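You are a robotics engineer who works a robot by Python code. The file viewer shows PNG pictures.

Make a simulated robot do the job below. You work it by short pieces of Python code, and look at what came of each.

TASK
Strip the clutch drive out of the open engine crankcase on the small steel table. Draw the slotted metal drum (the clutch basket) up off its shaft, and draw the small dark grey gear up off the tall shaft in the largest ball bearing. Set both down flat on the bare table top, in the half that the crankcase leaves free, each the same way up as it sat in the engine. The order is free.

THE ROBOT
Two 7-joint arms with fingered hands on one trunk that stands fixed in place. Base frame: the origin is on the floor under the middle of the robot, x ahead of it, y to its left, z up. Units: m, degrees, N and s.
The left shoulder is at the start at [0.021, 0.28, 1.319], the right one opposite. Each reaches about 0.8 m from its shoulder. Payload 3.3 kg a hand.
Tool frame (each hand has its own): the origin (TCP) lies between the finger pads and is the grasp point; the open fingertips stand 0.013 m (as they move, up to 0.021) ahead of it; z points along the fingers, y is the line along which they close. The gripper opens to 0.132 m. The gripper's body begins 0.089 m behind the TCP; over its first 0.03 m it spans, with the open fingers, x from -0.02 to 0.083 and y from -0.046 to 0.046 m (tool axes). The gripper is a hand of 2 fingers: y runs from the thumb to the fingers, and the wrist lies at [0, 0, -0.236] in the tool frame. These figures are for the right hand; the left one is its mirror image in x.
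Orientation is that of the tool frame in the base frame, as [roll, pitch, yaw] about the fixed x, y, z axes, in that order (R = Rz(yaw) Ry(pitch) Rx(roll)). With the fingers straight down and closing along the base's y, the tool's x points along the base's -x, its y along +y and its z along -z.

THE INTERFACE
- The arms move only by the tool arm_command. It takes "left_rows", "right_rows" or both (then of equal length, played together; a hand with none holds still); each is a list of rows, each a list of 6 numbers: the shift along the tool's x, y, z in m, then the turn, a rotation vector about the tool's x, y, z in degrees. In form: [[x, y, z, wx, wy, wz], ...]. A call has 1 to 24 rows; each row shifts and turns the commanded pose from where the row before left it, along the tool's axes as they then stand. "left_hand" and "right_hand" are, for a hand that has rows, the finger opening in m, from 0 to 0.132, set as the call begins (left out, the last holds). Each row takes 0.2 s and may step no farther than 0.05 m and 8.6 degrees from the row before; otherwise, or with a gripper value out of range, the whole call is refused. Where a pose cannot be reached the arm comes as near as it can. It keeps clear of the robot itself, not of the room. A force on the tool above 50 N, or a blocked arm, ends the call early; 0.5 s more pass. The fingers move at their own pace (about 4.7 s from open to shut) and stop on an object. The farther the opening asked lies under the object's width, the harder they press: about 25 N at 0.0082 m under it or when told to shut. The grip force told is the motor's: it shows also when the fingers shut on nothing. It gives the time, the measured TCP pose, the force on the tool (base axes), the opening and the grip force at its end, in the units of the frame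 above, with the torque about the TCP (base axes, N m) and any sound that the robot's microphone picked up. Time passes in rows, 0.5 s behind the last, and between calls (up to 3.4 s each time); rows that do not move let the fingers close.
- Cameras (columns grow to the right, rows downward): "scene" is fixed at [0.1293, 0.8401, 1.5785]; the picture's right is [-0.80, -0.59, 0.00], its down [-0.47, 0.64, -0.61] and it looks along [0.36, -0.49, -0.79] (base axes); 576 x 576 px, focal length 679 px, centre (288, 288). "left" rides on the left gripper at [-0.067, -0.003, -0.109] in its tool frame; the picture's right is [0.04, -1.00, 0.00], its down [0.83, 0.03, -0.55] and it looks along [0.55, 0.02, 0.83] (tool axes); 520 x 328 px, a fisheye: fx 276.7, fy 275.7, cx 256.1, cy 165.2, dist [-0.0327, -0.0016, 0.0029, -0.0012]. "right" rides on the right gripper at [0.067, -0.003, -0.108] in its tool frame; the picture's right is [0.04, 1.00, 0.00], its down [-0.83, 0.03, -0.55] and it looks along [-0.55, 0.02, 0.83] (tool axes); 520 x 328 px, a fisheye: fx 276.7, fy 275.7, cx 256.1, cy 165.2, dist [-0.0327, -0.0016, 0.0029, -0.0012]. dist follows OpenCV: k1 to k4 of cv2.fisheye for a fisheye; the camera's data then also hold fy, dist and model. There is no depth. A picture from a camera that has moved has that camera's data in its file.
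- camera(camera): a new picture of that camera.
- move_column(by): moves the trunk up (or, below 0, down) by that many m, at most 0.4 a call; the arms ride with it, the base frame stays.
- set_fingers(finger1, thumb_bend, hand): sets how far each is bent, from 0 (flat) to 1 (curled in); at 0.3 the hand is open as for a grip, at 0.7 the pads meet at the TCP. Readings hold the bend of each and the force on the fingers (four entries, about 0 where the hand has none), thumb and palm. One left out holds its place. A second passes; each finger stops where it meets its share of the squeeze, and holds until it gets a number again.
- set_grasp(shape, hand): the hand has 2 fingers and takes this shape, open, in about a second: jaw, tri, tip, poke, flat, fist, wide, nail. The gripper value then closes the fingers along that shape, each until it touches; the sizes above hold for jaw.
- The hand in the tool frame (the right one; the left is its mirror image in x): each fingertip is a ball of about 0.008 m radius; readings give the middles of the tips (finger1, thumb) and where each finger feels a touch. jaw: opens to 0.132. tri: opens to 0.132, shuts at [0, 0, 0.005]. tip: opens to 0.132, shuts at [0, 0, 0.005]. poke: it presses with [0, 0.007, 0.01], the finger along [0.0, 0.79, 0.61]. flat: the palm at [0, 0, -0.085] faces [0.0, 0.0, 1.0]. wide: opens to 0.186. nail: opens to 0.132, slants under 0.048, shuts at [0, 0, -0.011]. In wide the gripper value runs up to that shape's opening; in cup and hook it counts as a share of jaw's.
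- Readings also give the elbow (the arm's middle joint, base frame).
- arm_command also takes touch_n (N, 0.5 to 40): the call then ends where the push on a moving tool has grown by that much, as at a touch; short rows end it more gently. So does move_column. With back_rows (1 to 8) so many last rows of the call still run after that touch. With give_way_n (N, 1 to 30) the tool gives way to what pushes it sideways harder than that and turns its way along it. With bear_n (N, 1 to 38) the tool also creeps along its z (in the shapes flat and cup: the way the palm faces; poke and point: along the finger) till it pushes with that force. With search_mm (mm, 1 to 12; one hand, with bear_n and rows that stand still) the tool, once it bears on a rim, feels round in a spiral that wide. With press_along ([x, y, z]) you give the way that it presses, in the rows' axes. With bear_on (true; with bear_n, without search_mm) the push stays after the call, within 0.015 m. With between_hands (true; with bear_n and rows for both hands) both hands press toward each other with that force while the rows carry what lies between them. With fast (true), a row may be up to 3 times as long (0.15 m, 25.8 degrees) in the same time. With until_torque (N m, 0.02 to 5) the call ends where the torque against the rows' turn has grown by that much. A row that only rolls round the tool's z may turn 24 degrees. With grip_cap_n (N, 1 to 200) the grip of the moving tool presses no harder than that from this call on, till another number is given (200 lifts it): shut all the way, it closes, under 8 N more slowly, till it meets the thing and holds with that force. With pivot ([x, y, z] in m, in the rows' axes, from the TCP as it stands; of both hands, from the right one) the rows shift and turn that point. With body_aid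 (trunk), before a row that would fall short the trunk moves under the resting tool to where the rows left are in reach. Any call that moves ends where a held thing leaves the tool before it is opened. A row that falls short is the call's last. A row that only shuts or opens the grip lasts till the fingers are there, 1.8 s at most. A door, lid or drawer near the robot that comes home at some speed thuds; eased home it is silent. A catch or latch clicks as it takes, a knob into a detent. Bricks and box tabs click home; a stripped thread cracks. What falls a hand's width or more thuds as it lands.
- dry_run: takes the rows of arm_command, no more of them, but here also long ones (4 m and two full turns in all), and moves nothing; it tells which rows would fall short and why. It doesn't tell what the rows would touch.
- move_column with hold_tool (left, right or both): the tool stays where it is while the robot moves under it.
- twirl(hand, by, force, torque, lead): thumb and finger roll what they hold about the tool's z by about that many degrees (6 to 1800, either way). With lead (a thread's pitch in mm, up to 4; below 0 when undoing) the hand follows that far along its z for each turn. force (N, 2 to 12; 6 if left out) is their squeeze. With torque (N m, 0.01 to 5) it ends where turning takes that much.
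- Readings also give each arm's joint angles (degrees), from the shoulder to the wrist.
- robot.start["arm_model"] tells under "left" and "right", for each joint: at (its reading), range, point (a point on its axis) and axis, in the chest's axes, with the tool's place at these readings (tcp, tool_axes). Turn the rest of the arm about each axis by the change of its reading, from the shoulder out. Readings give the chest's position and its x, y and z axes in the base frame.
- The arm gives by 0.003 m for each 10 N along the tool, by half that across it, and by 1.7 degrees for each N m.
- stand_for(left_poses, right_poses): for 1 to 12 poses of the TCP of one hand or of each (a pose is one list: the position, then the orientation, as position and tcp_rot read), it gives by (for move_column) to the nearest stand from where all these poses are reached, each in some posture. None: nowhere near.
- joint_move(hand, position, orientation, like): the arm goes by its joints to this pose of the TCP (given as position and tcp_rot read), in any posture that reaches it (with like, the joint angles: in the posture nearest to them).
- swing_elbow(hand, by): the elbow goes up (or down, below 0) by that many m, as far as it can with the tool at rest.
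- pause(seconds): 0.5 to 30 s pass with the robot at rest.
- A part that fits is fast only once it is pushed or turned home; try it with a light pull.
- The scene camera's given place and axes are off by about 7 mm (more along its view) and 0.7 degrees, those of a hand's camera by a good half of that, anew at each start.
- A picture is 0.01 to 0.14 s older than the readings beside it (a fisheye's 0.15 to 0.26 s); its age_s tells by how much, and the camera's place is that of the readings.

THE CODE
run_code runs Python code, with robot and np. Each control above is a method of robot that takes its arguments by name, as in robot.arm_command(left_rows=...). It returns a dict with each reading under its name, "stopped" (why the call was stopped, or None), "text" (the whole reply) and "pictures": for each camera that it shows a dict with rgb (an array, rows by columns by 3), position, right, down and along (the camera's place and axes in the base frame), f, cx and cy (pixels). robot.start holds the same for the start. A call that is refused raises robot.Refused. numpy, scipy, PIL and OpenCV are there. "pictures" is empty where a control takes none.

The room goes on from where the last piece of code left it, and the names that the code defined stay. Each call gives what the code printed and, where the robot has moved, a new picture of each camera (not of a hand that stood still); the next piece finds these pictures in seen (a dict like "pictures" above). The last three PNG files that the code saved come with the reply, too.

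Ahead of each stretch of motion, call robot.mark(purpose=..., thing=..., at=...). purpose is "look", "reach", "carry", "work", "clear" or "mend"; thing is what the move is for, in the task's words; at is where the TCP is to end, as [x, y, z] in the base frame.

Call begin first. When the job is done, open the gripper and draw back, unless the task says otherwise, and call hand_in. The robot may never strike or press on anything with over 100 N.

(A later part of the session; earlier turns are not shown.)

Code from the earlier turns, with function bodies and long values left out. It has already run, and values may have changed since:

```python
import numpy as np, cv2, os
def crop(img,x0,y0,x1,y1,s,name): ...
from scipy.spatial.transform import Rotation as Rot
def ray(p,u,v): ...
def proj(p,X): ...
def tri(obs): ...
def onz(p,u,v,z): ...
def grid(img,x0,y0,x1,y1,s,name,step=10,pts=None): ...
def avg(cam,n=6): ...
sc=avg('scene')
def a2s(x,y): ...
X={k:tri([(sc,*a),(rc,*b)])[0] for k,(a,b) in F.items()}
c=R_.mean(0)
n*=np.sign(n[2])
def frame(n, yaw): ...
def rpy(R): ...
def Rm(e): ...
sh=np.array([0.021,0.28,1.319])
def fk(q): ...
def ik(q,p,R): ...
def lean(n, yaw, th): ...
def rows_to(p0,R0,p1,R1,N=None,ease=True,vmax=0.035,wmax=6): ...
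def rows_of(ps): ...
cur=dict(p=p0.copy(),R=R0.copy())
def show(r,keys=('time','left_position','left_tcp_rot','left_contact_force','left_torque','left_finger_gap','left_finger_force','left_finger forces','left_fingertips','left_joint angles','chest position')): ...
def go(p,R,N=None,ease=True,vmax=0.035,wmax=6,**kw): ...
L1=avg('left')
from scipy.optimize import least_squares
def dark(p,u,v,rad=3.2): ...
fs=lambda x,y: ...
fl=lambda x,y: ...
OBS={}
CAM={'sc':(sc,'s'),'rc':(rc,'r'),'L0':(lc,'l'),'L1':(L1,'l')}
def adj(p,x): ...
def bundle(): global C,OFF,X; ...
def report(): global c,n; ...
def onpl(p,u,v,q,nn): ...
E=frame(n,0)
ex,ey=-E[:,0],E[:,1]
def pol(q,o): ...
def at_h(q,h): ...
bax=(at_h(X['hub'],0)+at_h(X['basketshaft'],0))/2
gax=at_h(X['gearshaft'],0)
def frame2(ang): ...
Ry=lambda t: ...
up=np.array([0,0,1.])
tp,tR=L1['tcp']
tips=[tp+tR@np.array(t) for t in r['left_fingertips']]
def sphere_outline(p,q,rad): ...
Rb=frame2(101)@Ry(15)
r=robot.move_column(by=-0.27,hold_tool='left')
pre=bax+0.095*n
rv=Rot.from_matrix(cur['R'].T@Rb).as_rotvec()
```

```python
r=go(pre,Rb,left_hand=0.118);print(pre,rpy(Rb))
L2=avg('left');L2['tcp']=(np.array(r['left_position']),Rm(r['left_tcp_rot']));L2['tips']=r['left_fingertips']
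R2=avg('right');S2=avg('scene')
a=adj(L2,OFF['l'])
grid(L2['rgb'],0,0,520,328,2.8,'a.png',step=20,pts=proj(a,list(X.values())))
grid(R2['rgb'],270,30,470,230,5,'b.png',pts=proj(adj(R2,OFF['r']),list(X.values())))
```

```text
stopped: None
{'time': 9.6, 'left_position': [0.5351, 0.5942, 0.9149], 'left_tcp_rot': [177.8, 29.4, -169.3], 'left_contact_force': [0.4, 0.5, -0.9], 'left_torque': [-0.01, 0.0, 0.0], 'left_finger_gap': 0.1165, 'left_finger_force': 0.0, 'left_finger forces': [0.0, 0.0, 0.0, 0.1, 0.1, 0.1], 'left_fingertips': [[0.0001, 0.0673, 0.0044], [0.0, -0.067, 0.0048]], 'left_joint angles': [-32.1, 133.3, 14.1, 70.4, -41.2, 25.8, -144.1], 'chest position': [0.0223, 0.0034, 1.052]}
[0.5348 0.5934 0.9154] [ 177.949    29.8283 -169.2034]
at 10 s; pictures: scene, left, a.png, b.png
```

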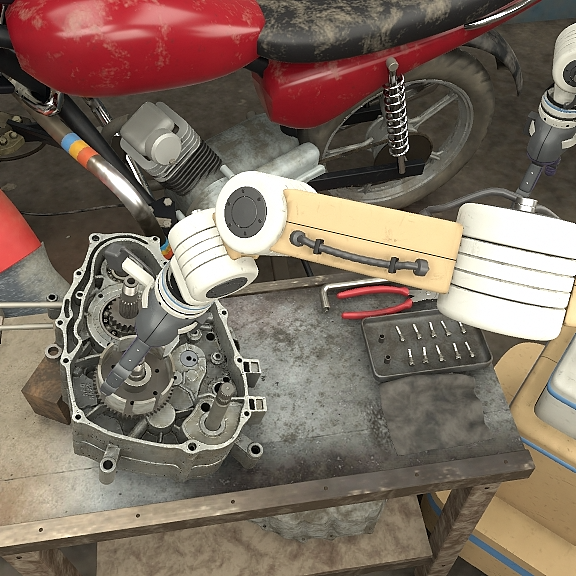

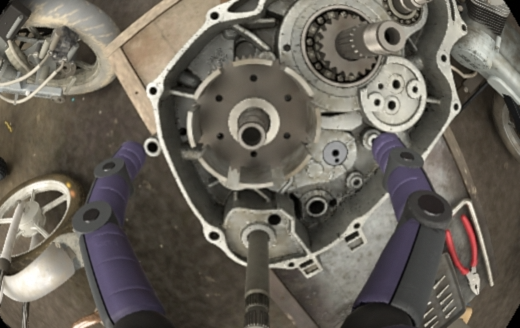

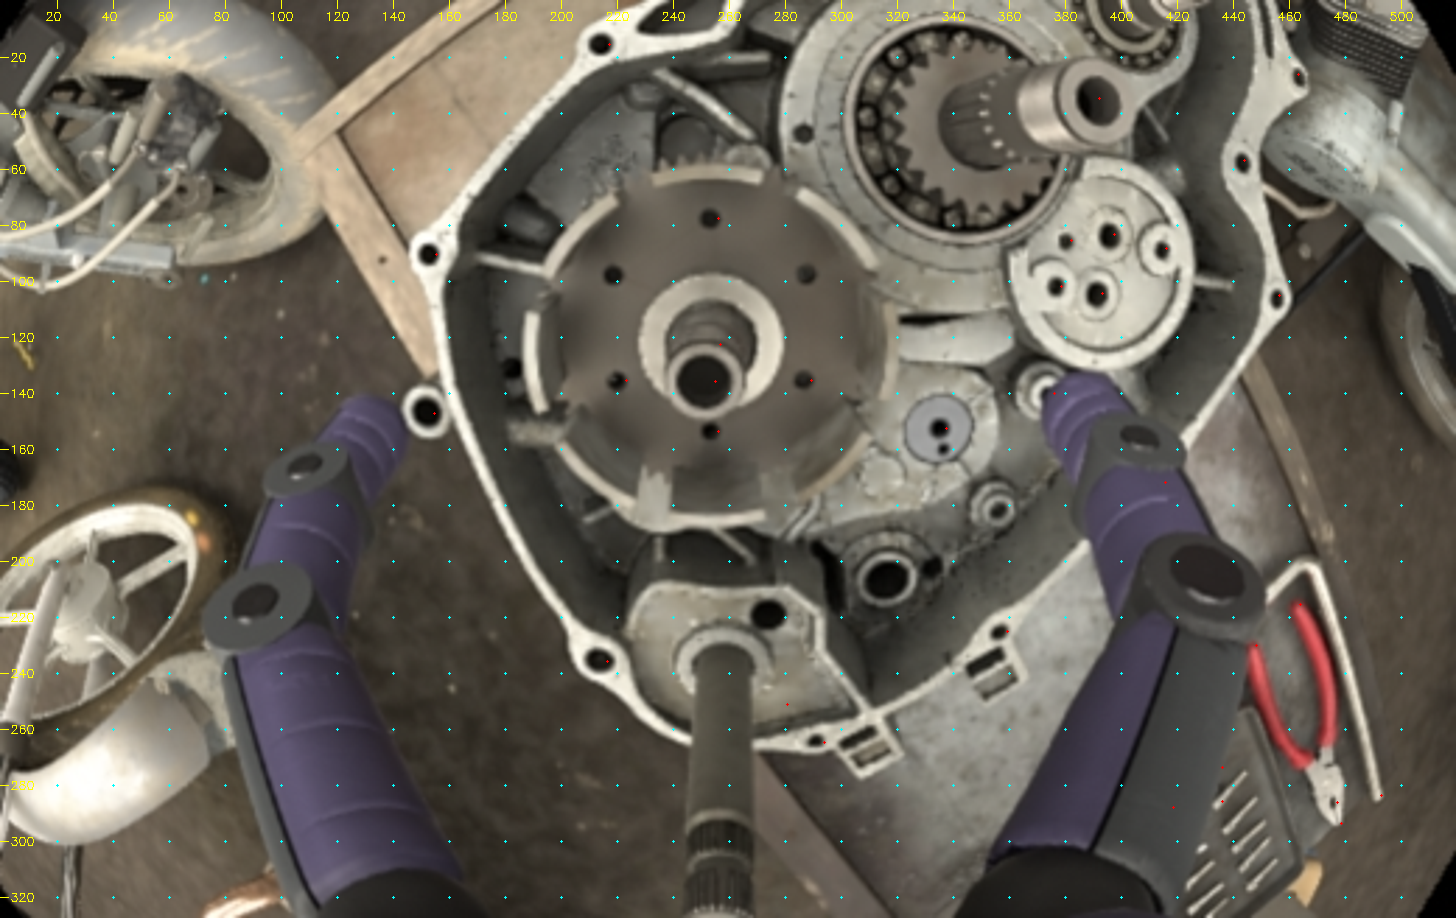

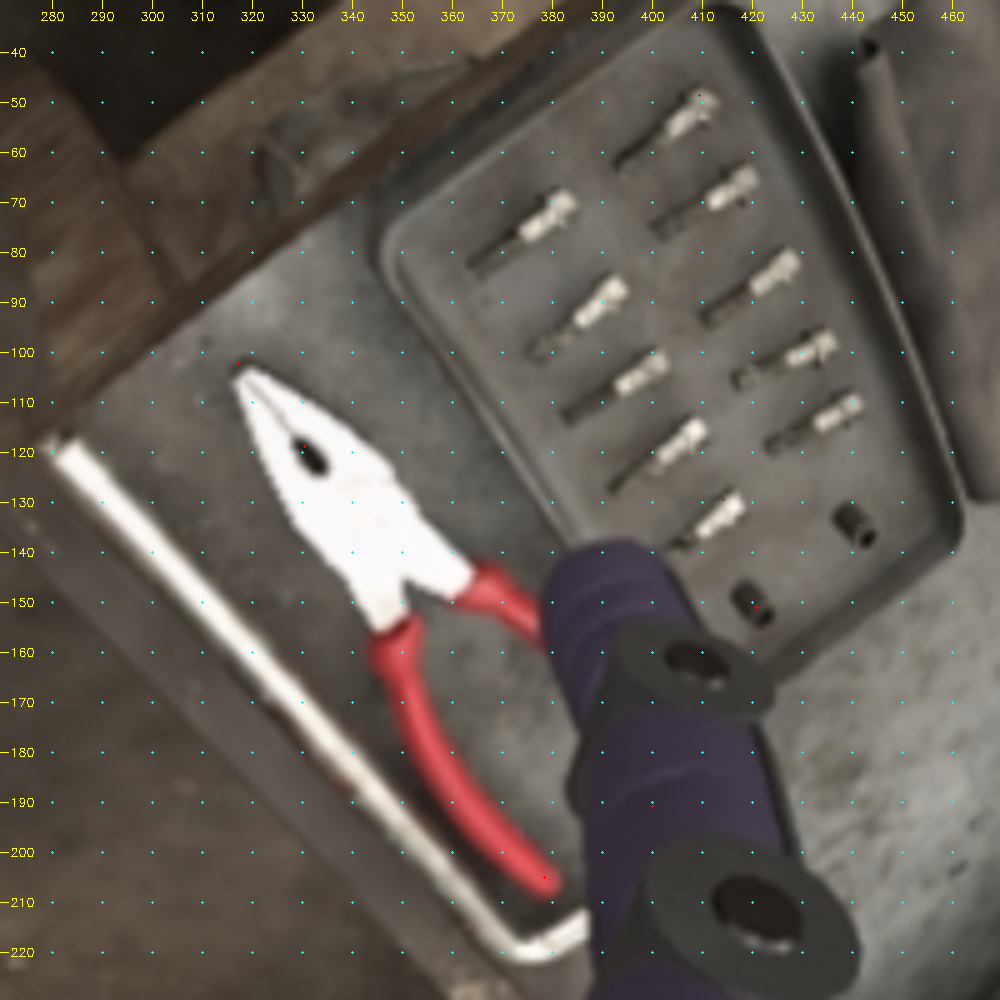

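```python
f2=lambda x,y:(x/2.8-.5,y/2.8-.5)
for k,(x,y,rad) in {'rim5':(600,44,5.5),'rim4':(428,254,5.5),'rim6':(599,660,7),'rim1':(816,741,4.2),'rim2':(999,631,4.2),'rim7':(1276,298,4),'rim8':(1242,162,4.2),'rim9':(1298,77,3.8),'blue':(939,428,4.8),'p1':(1109,235,5.8),'p2':(1096,294,5.8),'p3':(1066,241,4),'p4':(1056,286,4.5),'p5':(1161,249,4.5),'b1':(709,218,5),'b2':(710,431,4.5),'b3':(803,380,4.5),'b4':(617,380,4.5),'lug2':(427,411,7),'basketshaft':(703,382,12),'gearshaft':(1097,100,10.5)}.items():
    OBS[k]['L2']=dark(L2,*f2(x,y),rad)
OBS['hub']['L2']=f2(711,343);OBS['plierhole']['L2']=f2(1333,803);OBS['hexend']['L2']=f2(1379,799)
fr=lambda x,y:(270+x/5-.5,30+y/5-.5)
for k,xy in {'plierhole':(311,459),'pliertip':(241,372),'hexend':(63,447),'dowel1':(762,617),'dowel2':(865,537),'bolt':(735,504),'bolt2':(706,102)}.items():OBS[k]['R2']=fr(*xy)
CAM['L2']=(L2,'l');CAM['R2']=(R2,'r')
KN=[('L1',tips[0],(120.5,156)),('L1',tips[1],(398.5,147))]
def bundle():
    global X,OFF,C
    ks=list(OBS);X0=np.array([tri([(CAM[c][0],*uv) for c,uv in OBS[k].items()])[0] for k in ks])
    ids={'s':0,'r':1,'l':2};cn=list(CAM)
    sig=np.r_[[.004,.004,.008],[.007]*3,[.0025]*3,[.005]*3,[.0025]*3,[.005]*3,np.tile([.0005]*3+[.001]*3,len(cn))]
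    m=len(sig)
    def cams(x):return {c:adj(p,x[6*ids[t]:6*ids[t]+6]+x[18+6*cn.index(c):24+6*cn.index(c)]) for c,(p,t) in CAM.items()}
    def res(x):
        cs=cams(x);Xs=x[m:].reshape(-1,3);o=[x[:m]/sig]
        for c in cn:
            I=[i for i,k in enumerate(ks) if c in OBS[k]]
            o.append(((proj(cs[c],Xs[I])-np.array([OBS[ks[i]][c] for i in I]))/0.3).ravel())
        for c,q,uv in KN:o.append((proj(adj(CAM[c][0],x[12:18]),q)-uv)/1.0)
        return np.concatenate(o)
    s=least_squares(res,np.r_[np.zeros(m),X0.ravel()],loss='soft_l1',f_scale=2,x_scale=0.01)
    X=dict(zip(ks,s.x[m:].reshape(-1,3)));OFF={t:s.x[6*i:6*i+6] for t,i in ids.items()};C=cams(s.x)
    print(s.cost,OFF,s.x[18:m].reshape(-1,6),s.fun[-2*len(KN):])
    cov=np.linalg.inv(s.jac.T@s.jac);print('sd',np.sqrt(np.diag(cov))[12:18])
    for k in ks:
        e={c:round(float(np.linalg.norm(proj(C[c],X[k])-uv)),1) for c,uv in OBS[k].items()}
        if max(e.values())>0.6:print(k,e)
bundle();report()
E=frame(n,0);ex,ey=-E[:,0],E[:,1]
print(bax,gax)
bax=(at_h(X['hub'],0)+at_h(X['basketshaft'],0)+at_h((X['b1']+X['b2'])/2,0))/3; gax=at_h(X['gearshaft'],0)
print(bax,gax,[pol(X[k],bax) for k in('hub','basketshaft','b1','b2','b3','b4')])
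def circ(q,rad,nn=None,N=60):
    nn=n if nn is None else nn;E_=frame(nn,0);t=np.linspace(0,2*np.pi,N,endpoint=False)
    return q+rad*(np.outer(np.cos(t),E_[:,0])+np.outer(np.sin(t),E_[:,1]))
M=np.concatenate([circ(bax+.027*n,.048),circ(bax+.013*n,.018),circ(gax+.003*n,.025),circ(gax+.003*n,.012),circ(gax-.019*n,.036)])
grid(L2['rgb'],170,0,440,200,5,'a.png',pts=proj(C['L2'],M))
grid(sc['rgb'],80,260,200,430,7,'b.png',pts=proj(C['sc'],M))
```

```text
55.412501904677924 {'s': array([ 0.0018,  0.0028, -0.0125,  0.0052, -0.009 ,  0.0011]), 'r': array([ 0.0034, -0.0029,  0.0057, -0.0062,  0.0058,  0.0022]), 'l': array([-0.0021,  0.0005, -0.0018, -0.0127,  0.0019, -0.0022])} [[ 0.      0.     -0.      0.0001 -0.0002  0.    ]
 [ 0.0001  0.0002  0.0001 -0.0007  0.0004 -0.    ]
 [ 0.0001  0.0002  0.0001 -0.0004  0.0001  0.0001]
 [-0.0004 -0.001  -0.0003  0.0008 -0.0007  0.001 ]
 [ 0.0009  0.0004  0.     -0.0005  0.0011 -0.0013]
 [-0.     -0.0003  0.0001  0.0004 -0.0002  0.0001]] [-0.5     0.2255 -0.8104  0.2889]
sd [0.0007 0.0005 0.0008 0.0027 0.0027 0.002 ]
gearshaft {'sc': 0.7, 'L1': 0.4, 'L2': 0.2}
bal {'sc': 1.1, 'L1': 0.8}
hexend {'sc': 0.4, 'rc': 0.9, 'L0': 0.1, 'L2': 0.2, 'R2': 0.3}
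bolt {'sc': 0.4, 'rc': 0.3, 'L1': 0.7, 'R2': 0.7}
[-0.2607 -0.0772  0.9623] 15.778132475072725 [ 0.0001  0.      0.0002 -0.0004 -0.0002  0.     -0.0003 -0.0001  0.0006]
rim1 [0.4227 0.546  0.7851] 0.0001
rim2 [0.4774 0.4924 0.7956] 0.0
rim3 [0.5393 0.4499 0.8091] 0.0002
rim4 [0.5676 0.6915 0.8355] -0.0004
rim6 [0.4441 0.6269 0.7972] -0.0002
rim7 [0.6102 0.4203 0.8258] 0.0
rim8 [0.6484 0.4473 0.838 ] -0.0003
rim9 [0.6875 0.4261 0.8471] -0.0001
blue [0.5424 0.5262 0.7828] -0.0318
p1 [0.615  0.4867 0.8159] -0.0158
p2 [0.5957 0.4868 0.8109] -0.0157
p3 [0.6092 0.5017 0.8148] -0.0165
p4 [0.5936 0.5034 0.815 ] -0.0124
p5 [0.6153 0.4669 0.8177] -0.0126
boss [0.5614 0.4907 0.7891] -0.028
b1 [0.5899 0.6121 0.8267] -0.0086
b2 [0.5287 0.6023 0.8085] -0.0094
b3 [0.5487 0.5772 0.8113] -0.01
lug2 [0.5169 0.7048 0.7871] -0.0348
basketshaft [0.5429 0.6018 0.879 ] 0.0548
gearshaft [0.6119 0.5349 0.9113] 0.0731
kick [0.4188 0.5758 0.8976] 0.1071
hub [0.5537 0.6046 0.8377] 0.012
b4 [0.539  0.6319 0.8152] -0.0079
bal [0.6778 0.4899 0.8804] 0.0296
plierhole [0.3426 0.1239 0.6712] -0.0561
pliertip [0.3229 0.1043 0.6701] -0.0505
hexend [0.343  0.0644 0.6726] -0.0503
handle1 [0.4822 0.2345 0.6665] -0.1056
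handle2 [0.4533 0.2642 0.6666] -0.1002
dowel1 [0.3754 0.2663 0.6761] -0.0709
dowel2 [0.347  0.2944 0.6758] -0.0659
bolt [0.346  0.2481 0.6696] -0.0681
bolt2 [0.2417 0.209  0.6706] -0.037
lug [0.406  0.5537 0.7123] -0.0662
rim5 [0.6315 0.6484 0.8504] 0.0006
[0.558  0.6012 0.8236] [0.6329 0.5358 0.837 ]
[0.557  0.606  0.8262] [0.6309 0.5406 0.841 ] [(np.float64(0.0005), np.float64(-112.5), np.float64(0.012)), (np.float64(0.0002), np.float64(-5.0), np.float64(0.0548)), (np.float64(0.0324), np.float64(9.6), np.float64(-0.0086)), (np.float64(0.0322), np.float64(-172.1), np.float64(-0.0094)), (np.float64(0.032), np.float64(-111.8), np.float64(-0.01)), (np.float64(0.0324), np.float64(128.5), np.float64(-0.0079))]
at 10 s; pictures: a.png, b.png
```

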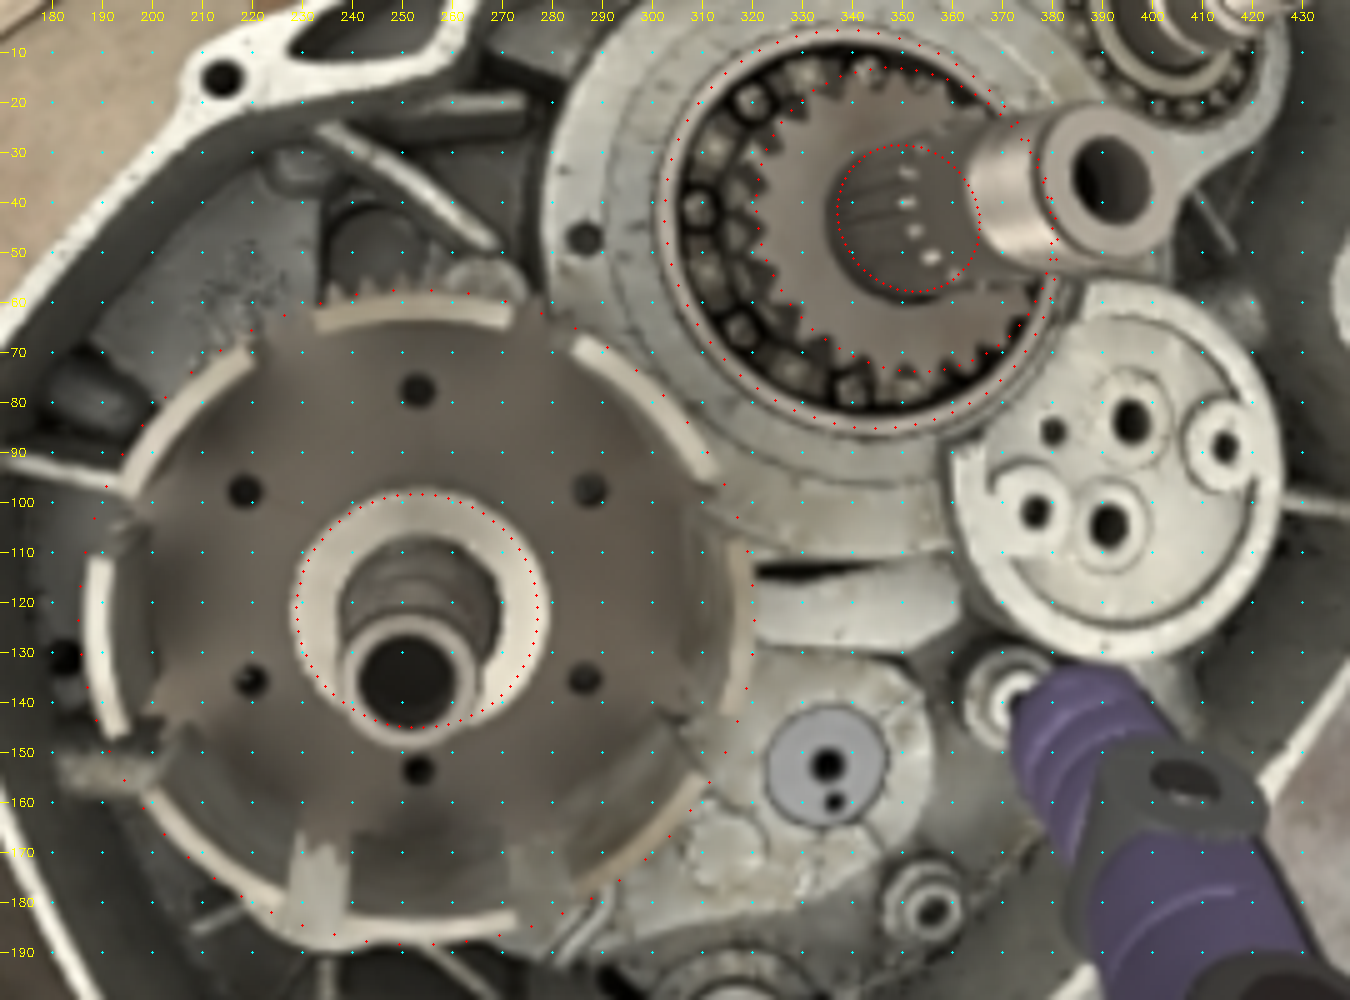

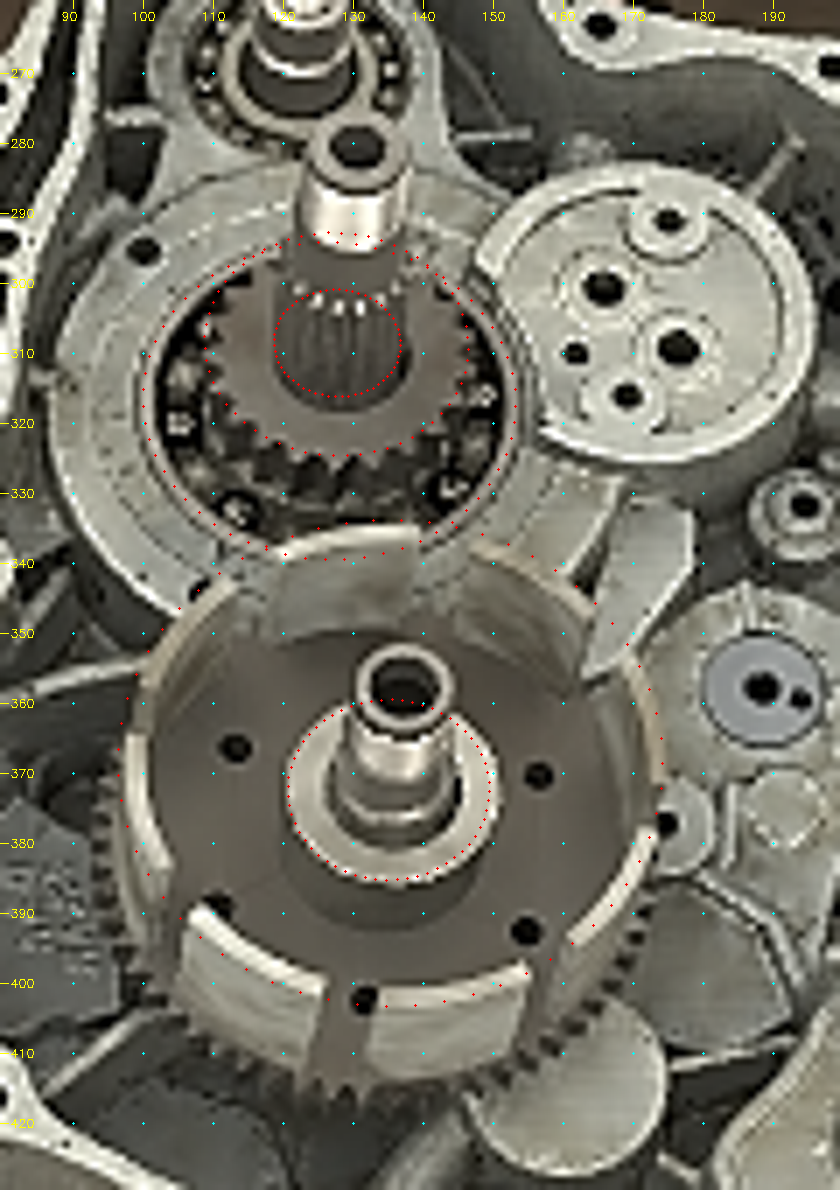

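```python
Rb=frame2(101)@Ry(14)
gb=bax+0.012*n-0.005*Rb[:,2]
robot.mark(purpose='reach',thing='clutch basket',at=[float(v) for v in gb])
r=go(gb,Rb,N=8);print(gb,rpy(Rb))
def snap(r):
    p=avg('left',4);p['tcp']=(np.array(r['left_position']),Rm(r['left_tcp_rot']));p['tips']=r['left_fingertips'];return p
L3=snap(r)
M=np.concatenate([circ(bax+.027*n,.048),circ(bax+.012*n,.019),circ(gax+.001*n,.026),circ(gax+.001*n,.0125),circ(gax-.019*n,.036),list(X.values())])
grid(L3['rgb'],0,0,520,328,2.8,'a.png',step=20,pts=proj(adj(L3,OFF['l']),M))
```

```text
stopped: None
{'time': 11.5, 'left_position': [0.5514, 0.6052, 0.8406], 'left_tcp_rot': [178.3, 29.8, -169.1], 'left_contact_force': [0.3, 0.6, -0.8], 'left_torque': [0.0, 0.02, -0.01], 'left_finger_gap': 0.1165, 'left_finger_force': 0.2, 'left_finger forces': [0.0, 0.1, 0.0, 0.0, 0.0, 0.1], 'left_fingertips': [[0.0001, 0.0673, 0.0044], [0.0, -0.067, 0.0048]], 'left_joint angles': [-45.2, 130.9, 18.0, 65.7, -33.4, 22.2, -143.5], 'chest position': [0.0223, 0.0029, 1.0472]}
[0.5514 0.6045 0.8421] [ 178.4693   29.7146 -168.9862]
at 12 s; pictures: scene, left, a.png
```

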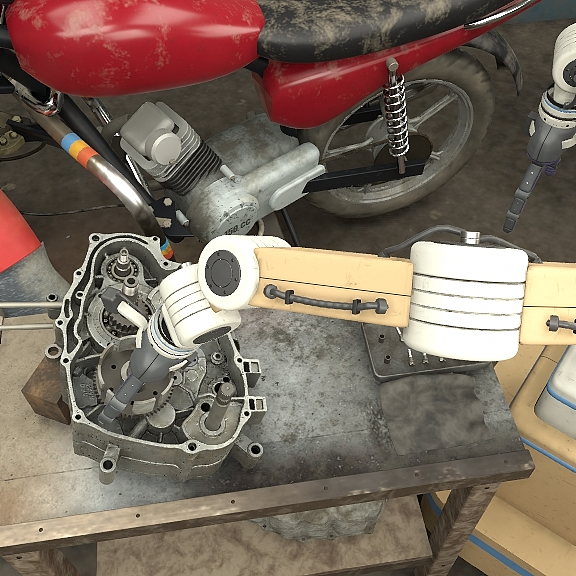

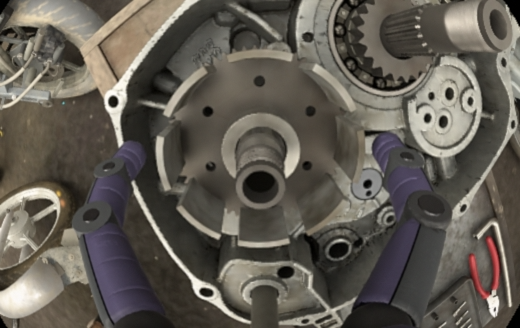

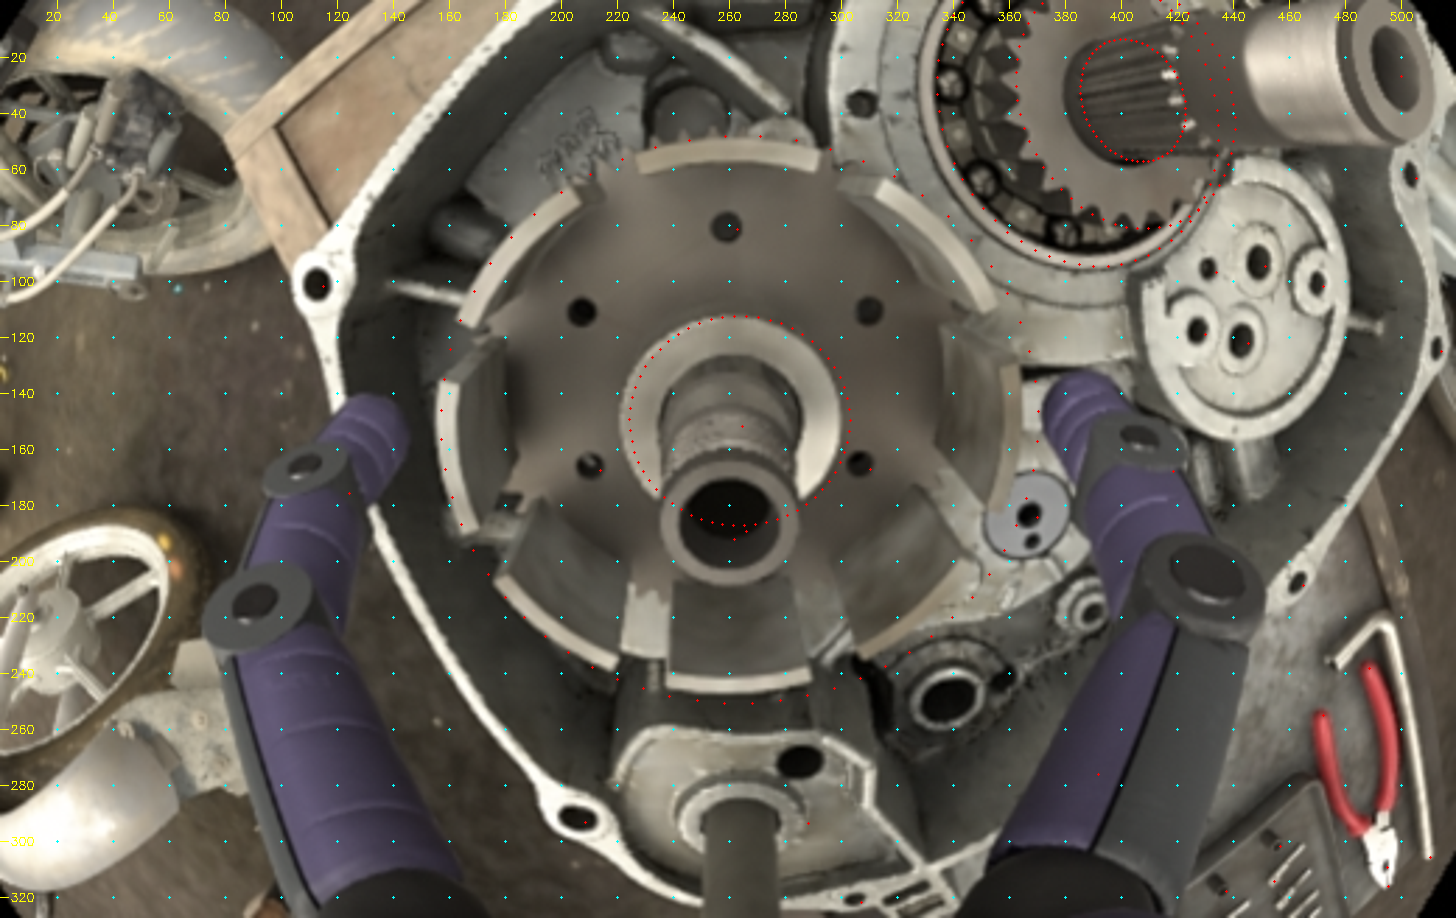

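```python
robot.mark(purpose='reach',thing='clutch basket',at=[float(v) for v in gb])
r=robot.arm_command(left_rows=[[0]*6],left_hand=0.082);print(r['text'])
L4=snap(r)
grid(L4['rgb'],0,0,520,328,2.8,'a.png',step=20)
```

```text
time: 13.0
left_position: [0.5521, 0.6052, 0.84]
left_tcp_rot: [178.2, 29.7, -169.0]
left_contact_force: [-1.0, 2.1, 0.5]
left_mean force: [-0.06, 0.77, -0.01]
left_torque: [0.09, 0.0, 0.05]
left_finger_gap: 0.0863
left_finger_force: 18.5
left_shape: jaw
left_bend: [0.44, 0.43]
left_finger forces: [24.6, 0.0, 0.1, 0.0, 22.6, 0.0]
left_fingertips: [[-0.0002, 0.05, 0.0055], [0.0002, -0.0555, 0.0054]]
left_touch: [[-0.0008, 0.0465, 0.0049], [0.0, -0.0504, 0.004]]
left_joint angles: [-45.1, 130.9, 17.9, 65.9, -33.5, 21.9, -143.4]
left_elbow: [0.2038, 0.4948, 1.1545]
right_position: [0.2815, 0.0275, 0.8559]
right_tcp_rot: [-179.8, -0.1, 179.9]
right_contact_force: [-0.4, -0.7, 0.3]
right_mean force: [-0.09, 0.11, -0.1]
right_torque: [0.0, 0.0, -0.01]
right_finger_gap: 0.1321
right_finger_force: 0.1
right_shape: jaw
right_bend: [0.3, 0.3]
right_finger forces: [0.0, 0.0, 0.1, 0.0, 0.0, 0.0]
right_fingertips: [[0.0007, 0.0743, 0.0047], [-0.0002, -0.0745, 0.0054]]
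right_joint angles: [120.4, -14.2, -87.5, 94.0, -84.0, 24.1, 110.0]
right_elbow: [0.2878, -0.1795, 1.1662]
left joints allow a turn about the tool's z of: [60.0, -340.0]
trunk travel left (down, up): [-0.33, 0.431]
chest position: [0.0222, 0.0032, 1.0472]
chest axes: [[0.9958, -0.0002, -0.0919], [-0.0001, 1.0, -0.003], [0.0919, 0.003, 0.9958]]
at 13 s; pictures: scene, left, a.png
```

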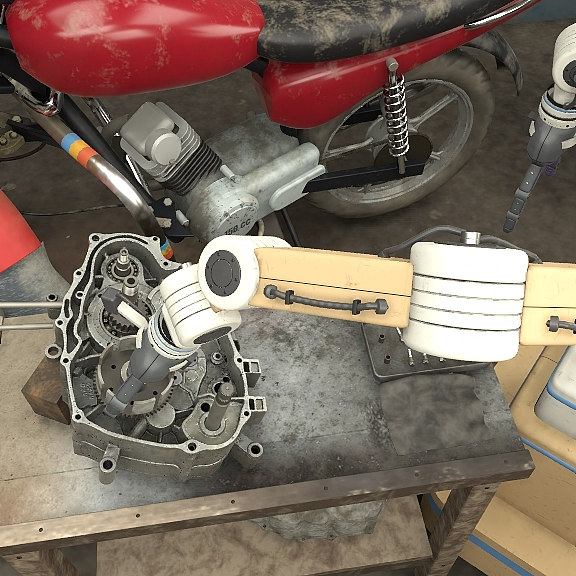

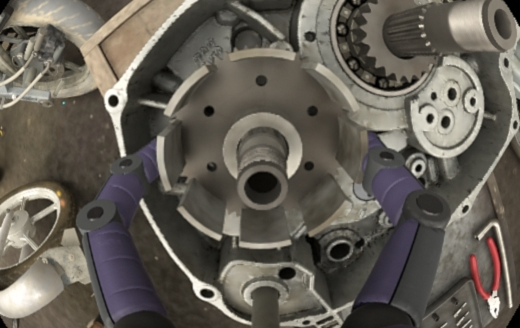

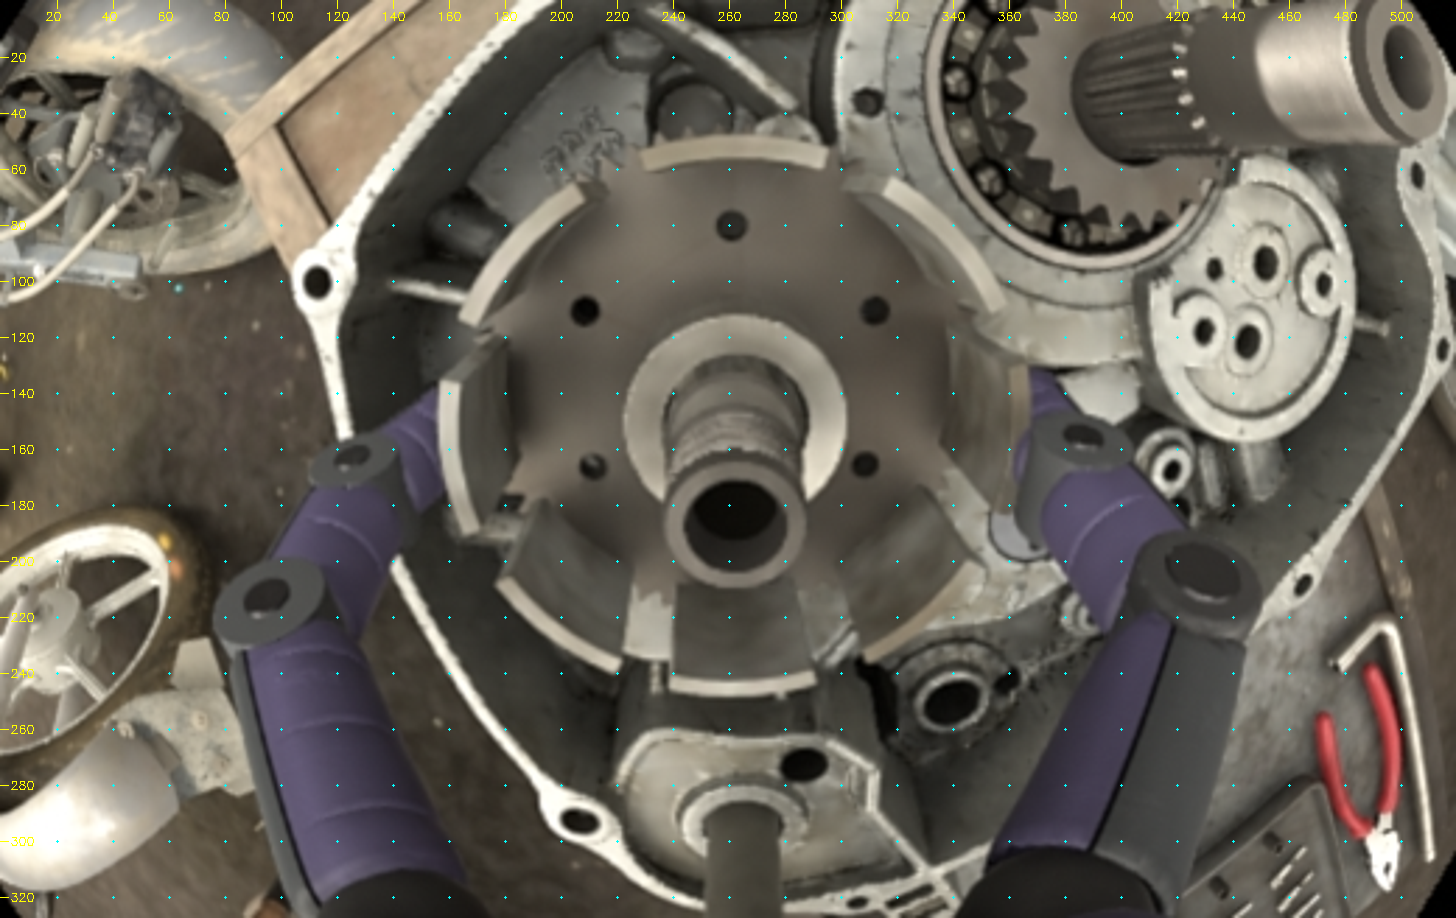

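```python
robot.mark(purpose='work',thing='clutch basket',at=[float(v) for v in gb+0.10*n])
r=go(gb+0.035*n,Rb,N=8,ease=False,left_hand=0.075,touch_n=20);print(r.get('left_touch'))
L5=snap(r)
grid(L5['rgb'],0,0,520,328,2.8,'a.png',step=20)
```

```text
stopped: None
{'time': 15.0, 'left_position': [0.5435, 0.603, 0.8756], 'left_tcp_rot': [178.4, 29.6, -169.1], 'left_contact_force': [-0.1, 0.1, -7.0], 'left_torque': [0.02, 0.02, -0.01], 'left_finger_gap': 0.0854, 'left_finger_force': 25.3, 'left_finger forces': [23.7, 0.0, 0.0, 0.0, 24.1, 0.0], 'left_fingertips': [[-0.0002, 0.05, 0.0055], [0.0004, -0.0566, 0.0041]], 'left_joint angles': [-38.1, 131.4, 15.7, 68.5, -37.2, 23.6, -144.1], 'chest position': [0.0243, 0.0033, 1.0475]}
[[-0.0013, 0.0447, 0.0058], [0.0008, -0.0512, 0.0043]]
at 15 s; pictures: scene, left, a.png
```

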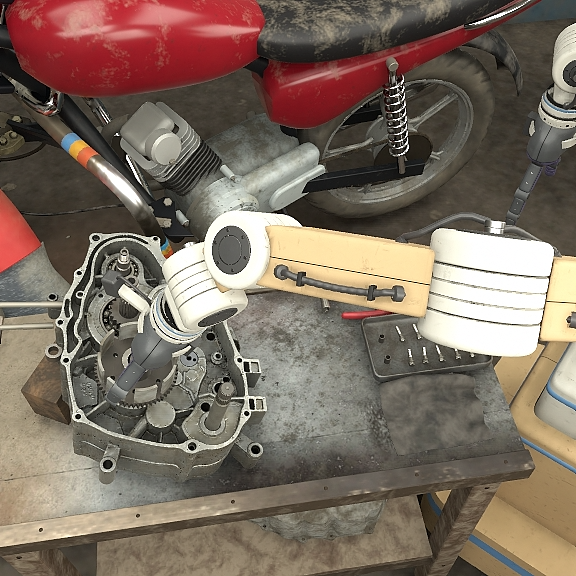

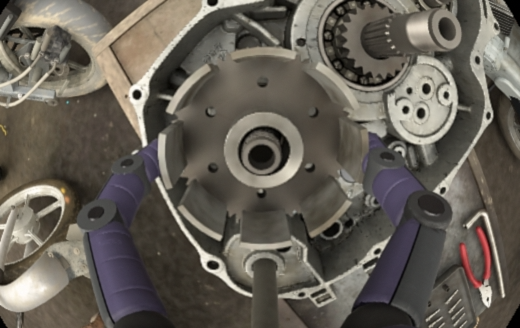

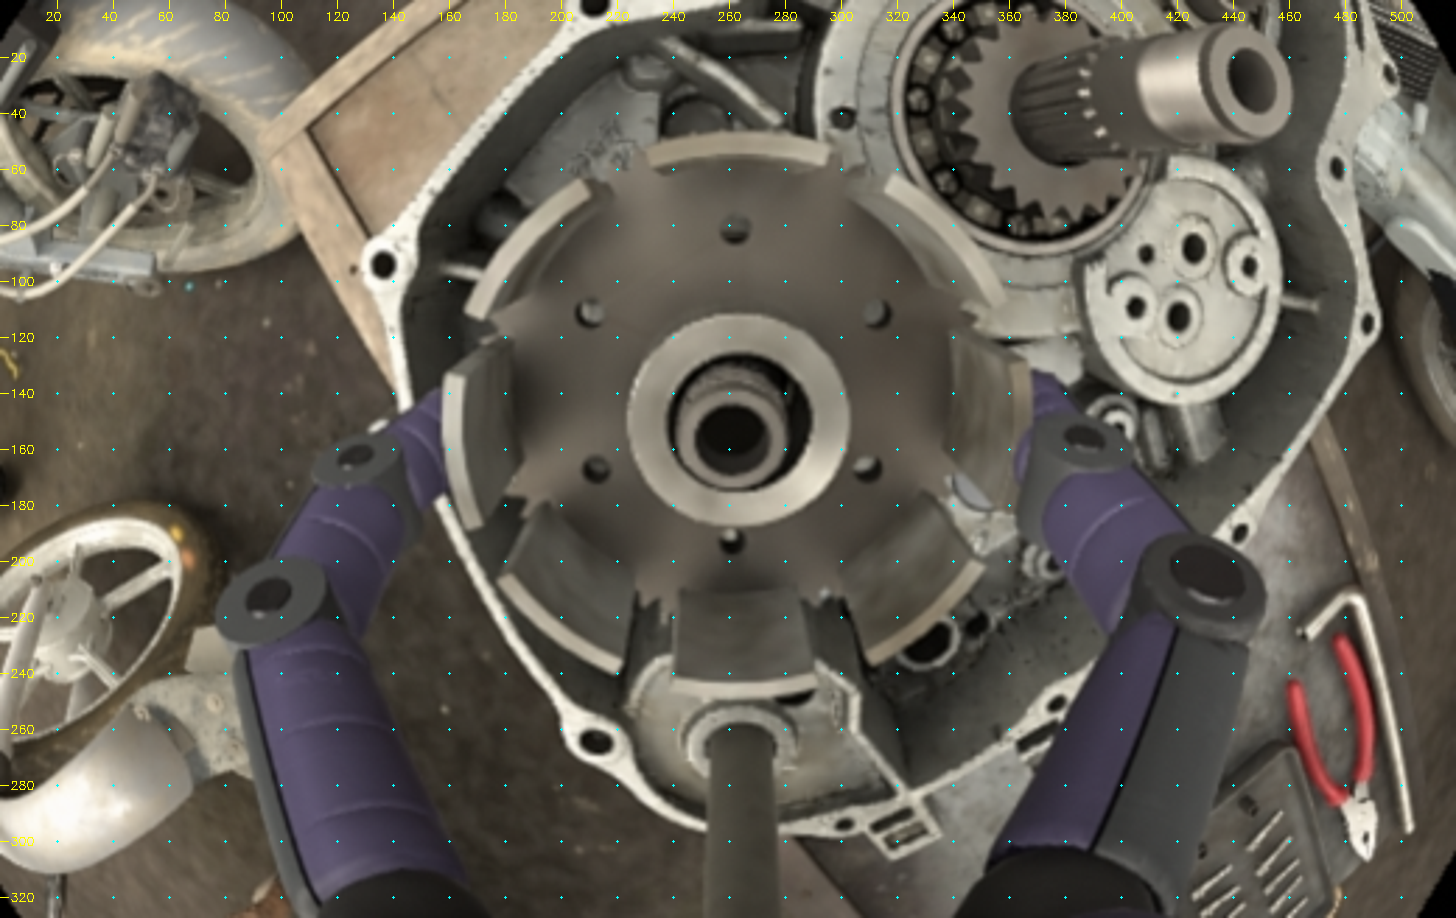

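```python
r=go(gb+0.11*n,Rb,N=12,ease=False);print(r.get('left_touch'))
L6=snap(r);S6=avg('scene',4);R6=avg('right',4)
grid(L6['rgb'],0,0,520,328,2.8,'a.png',step=20)
grid(S6['rgb'],70,280,220,420,7,'b.png')
print(proj(adj(R6,OFF['r']),cur['p']))
grid(R6['rgb'],380,180,520,328,6,'c.png')
```

```text
stopped: None
{'time': 17.9, 'left_position': [0.5234, 0.5954, 0.9468], 'left_tcp_rot': [178.4, 29.6, -169.0], 'left_contact_force': [-0.3, 0.1, -7.4], 'left_torque': [-0.03, 0.06, 0.0], 'left_finger_gap': 0.0854, 'left_finger_force': 24.9, 'left_finger forces': [24.1, 0.1, 0.1, 0.1, 24.6, 0.0], 'left_fingertips': [[-0.0002, 0.05, 0.0055], [0.0004, -0.0566, 0.0041]], 'left_joint angles': [-26.0, 134.6, 11.7, 70.6, -44.1, 29.6, -145.3], 'chest position': [0.0241, 0.0032, 1.0475]}
[[-0.0008, 0.0454, 0.006], [0.0009, -0.051, 0.003]]
[554.259  308.8614]
at 18 s; pictures: scene, left, a.png, b.png, c.png
```

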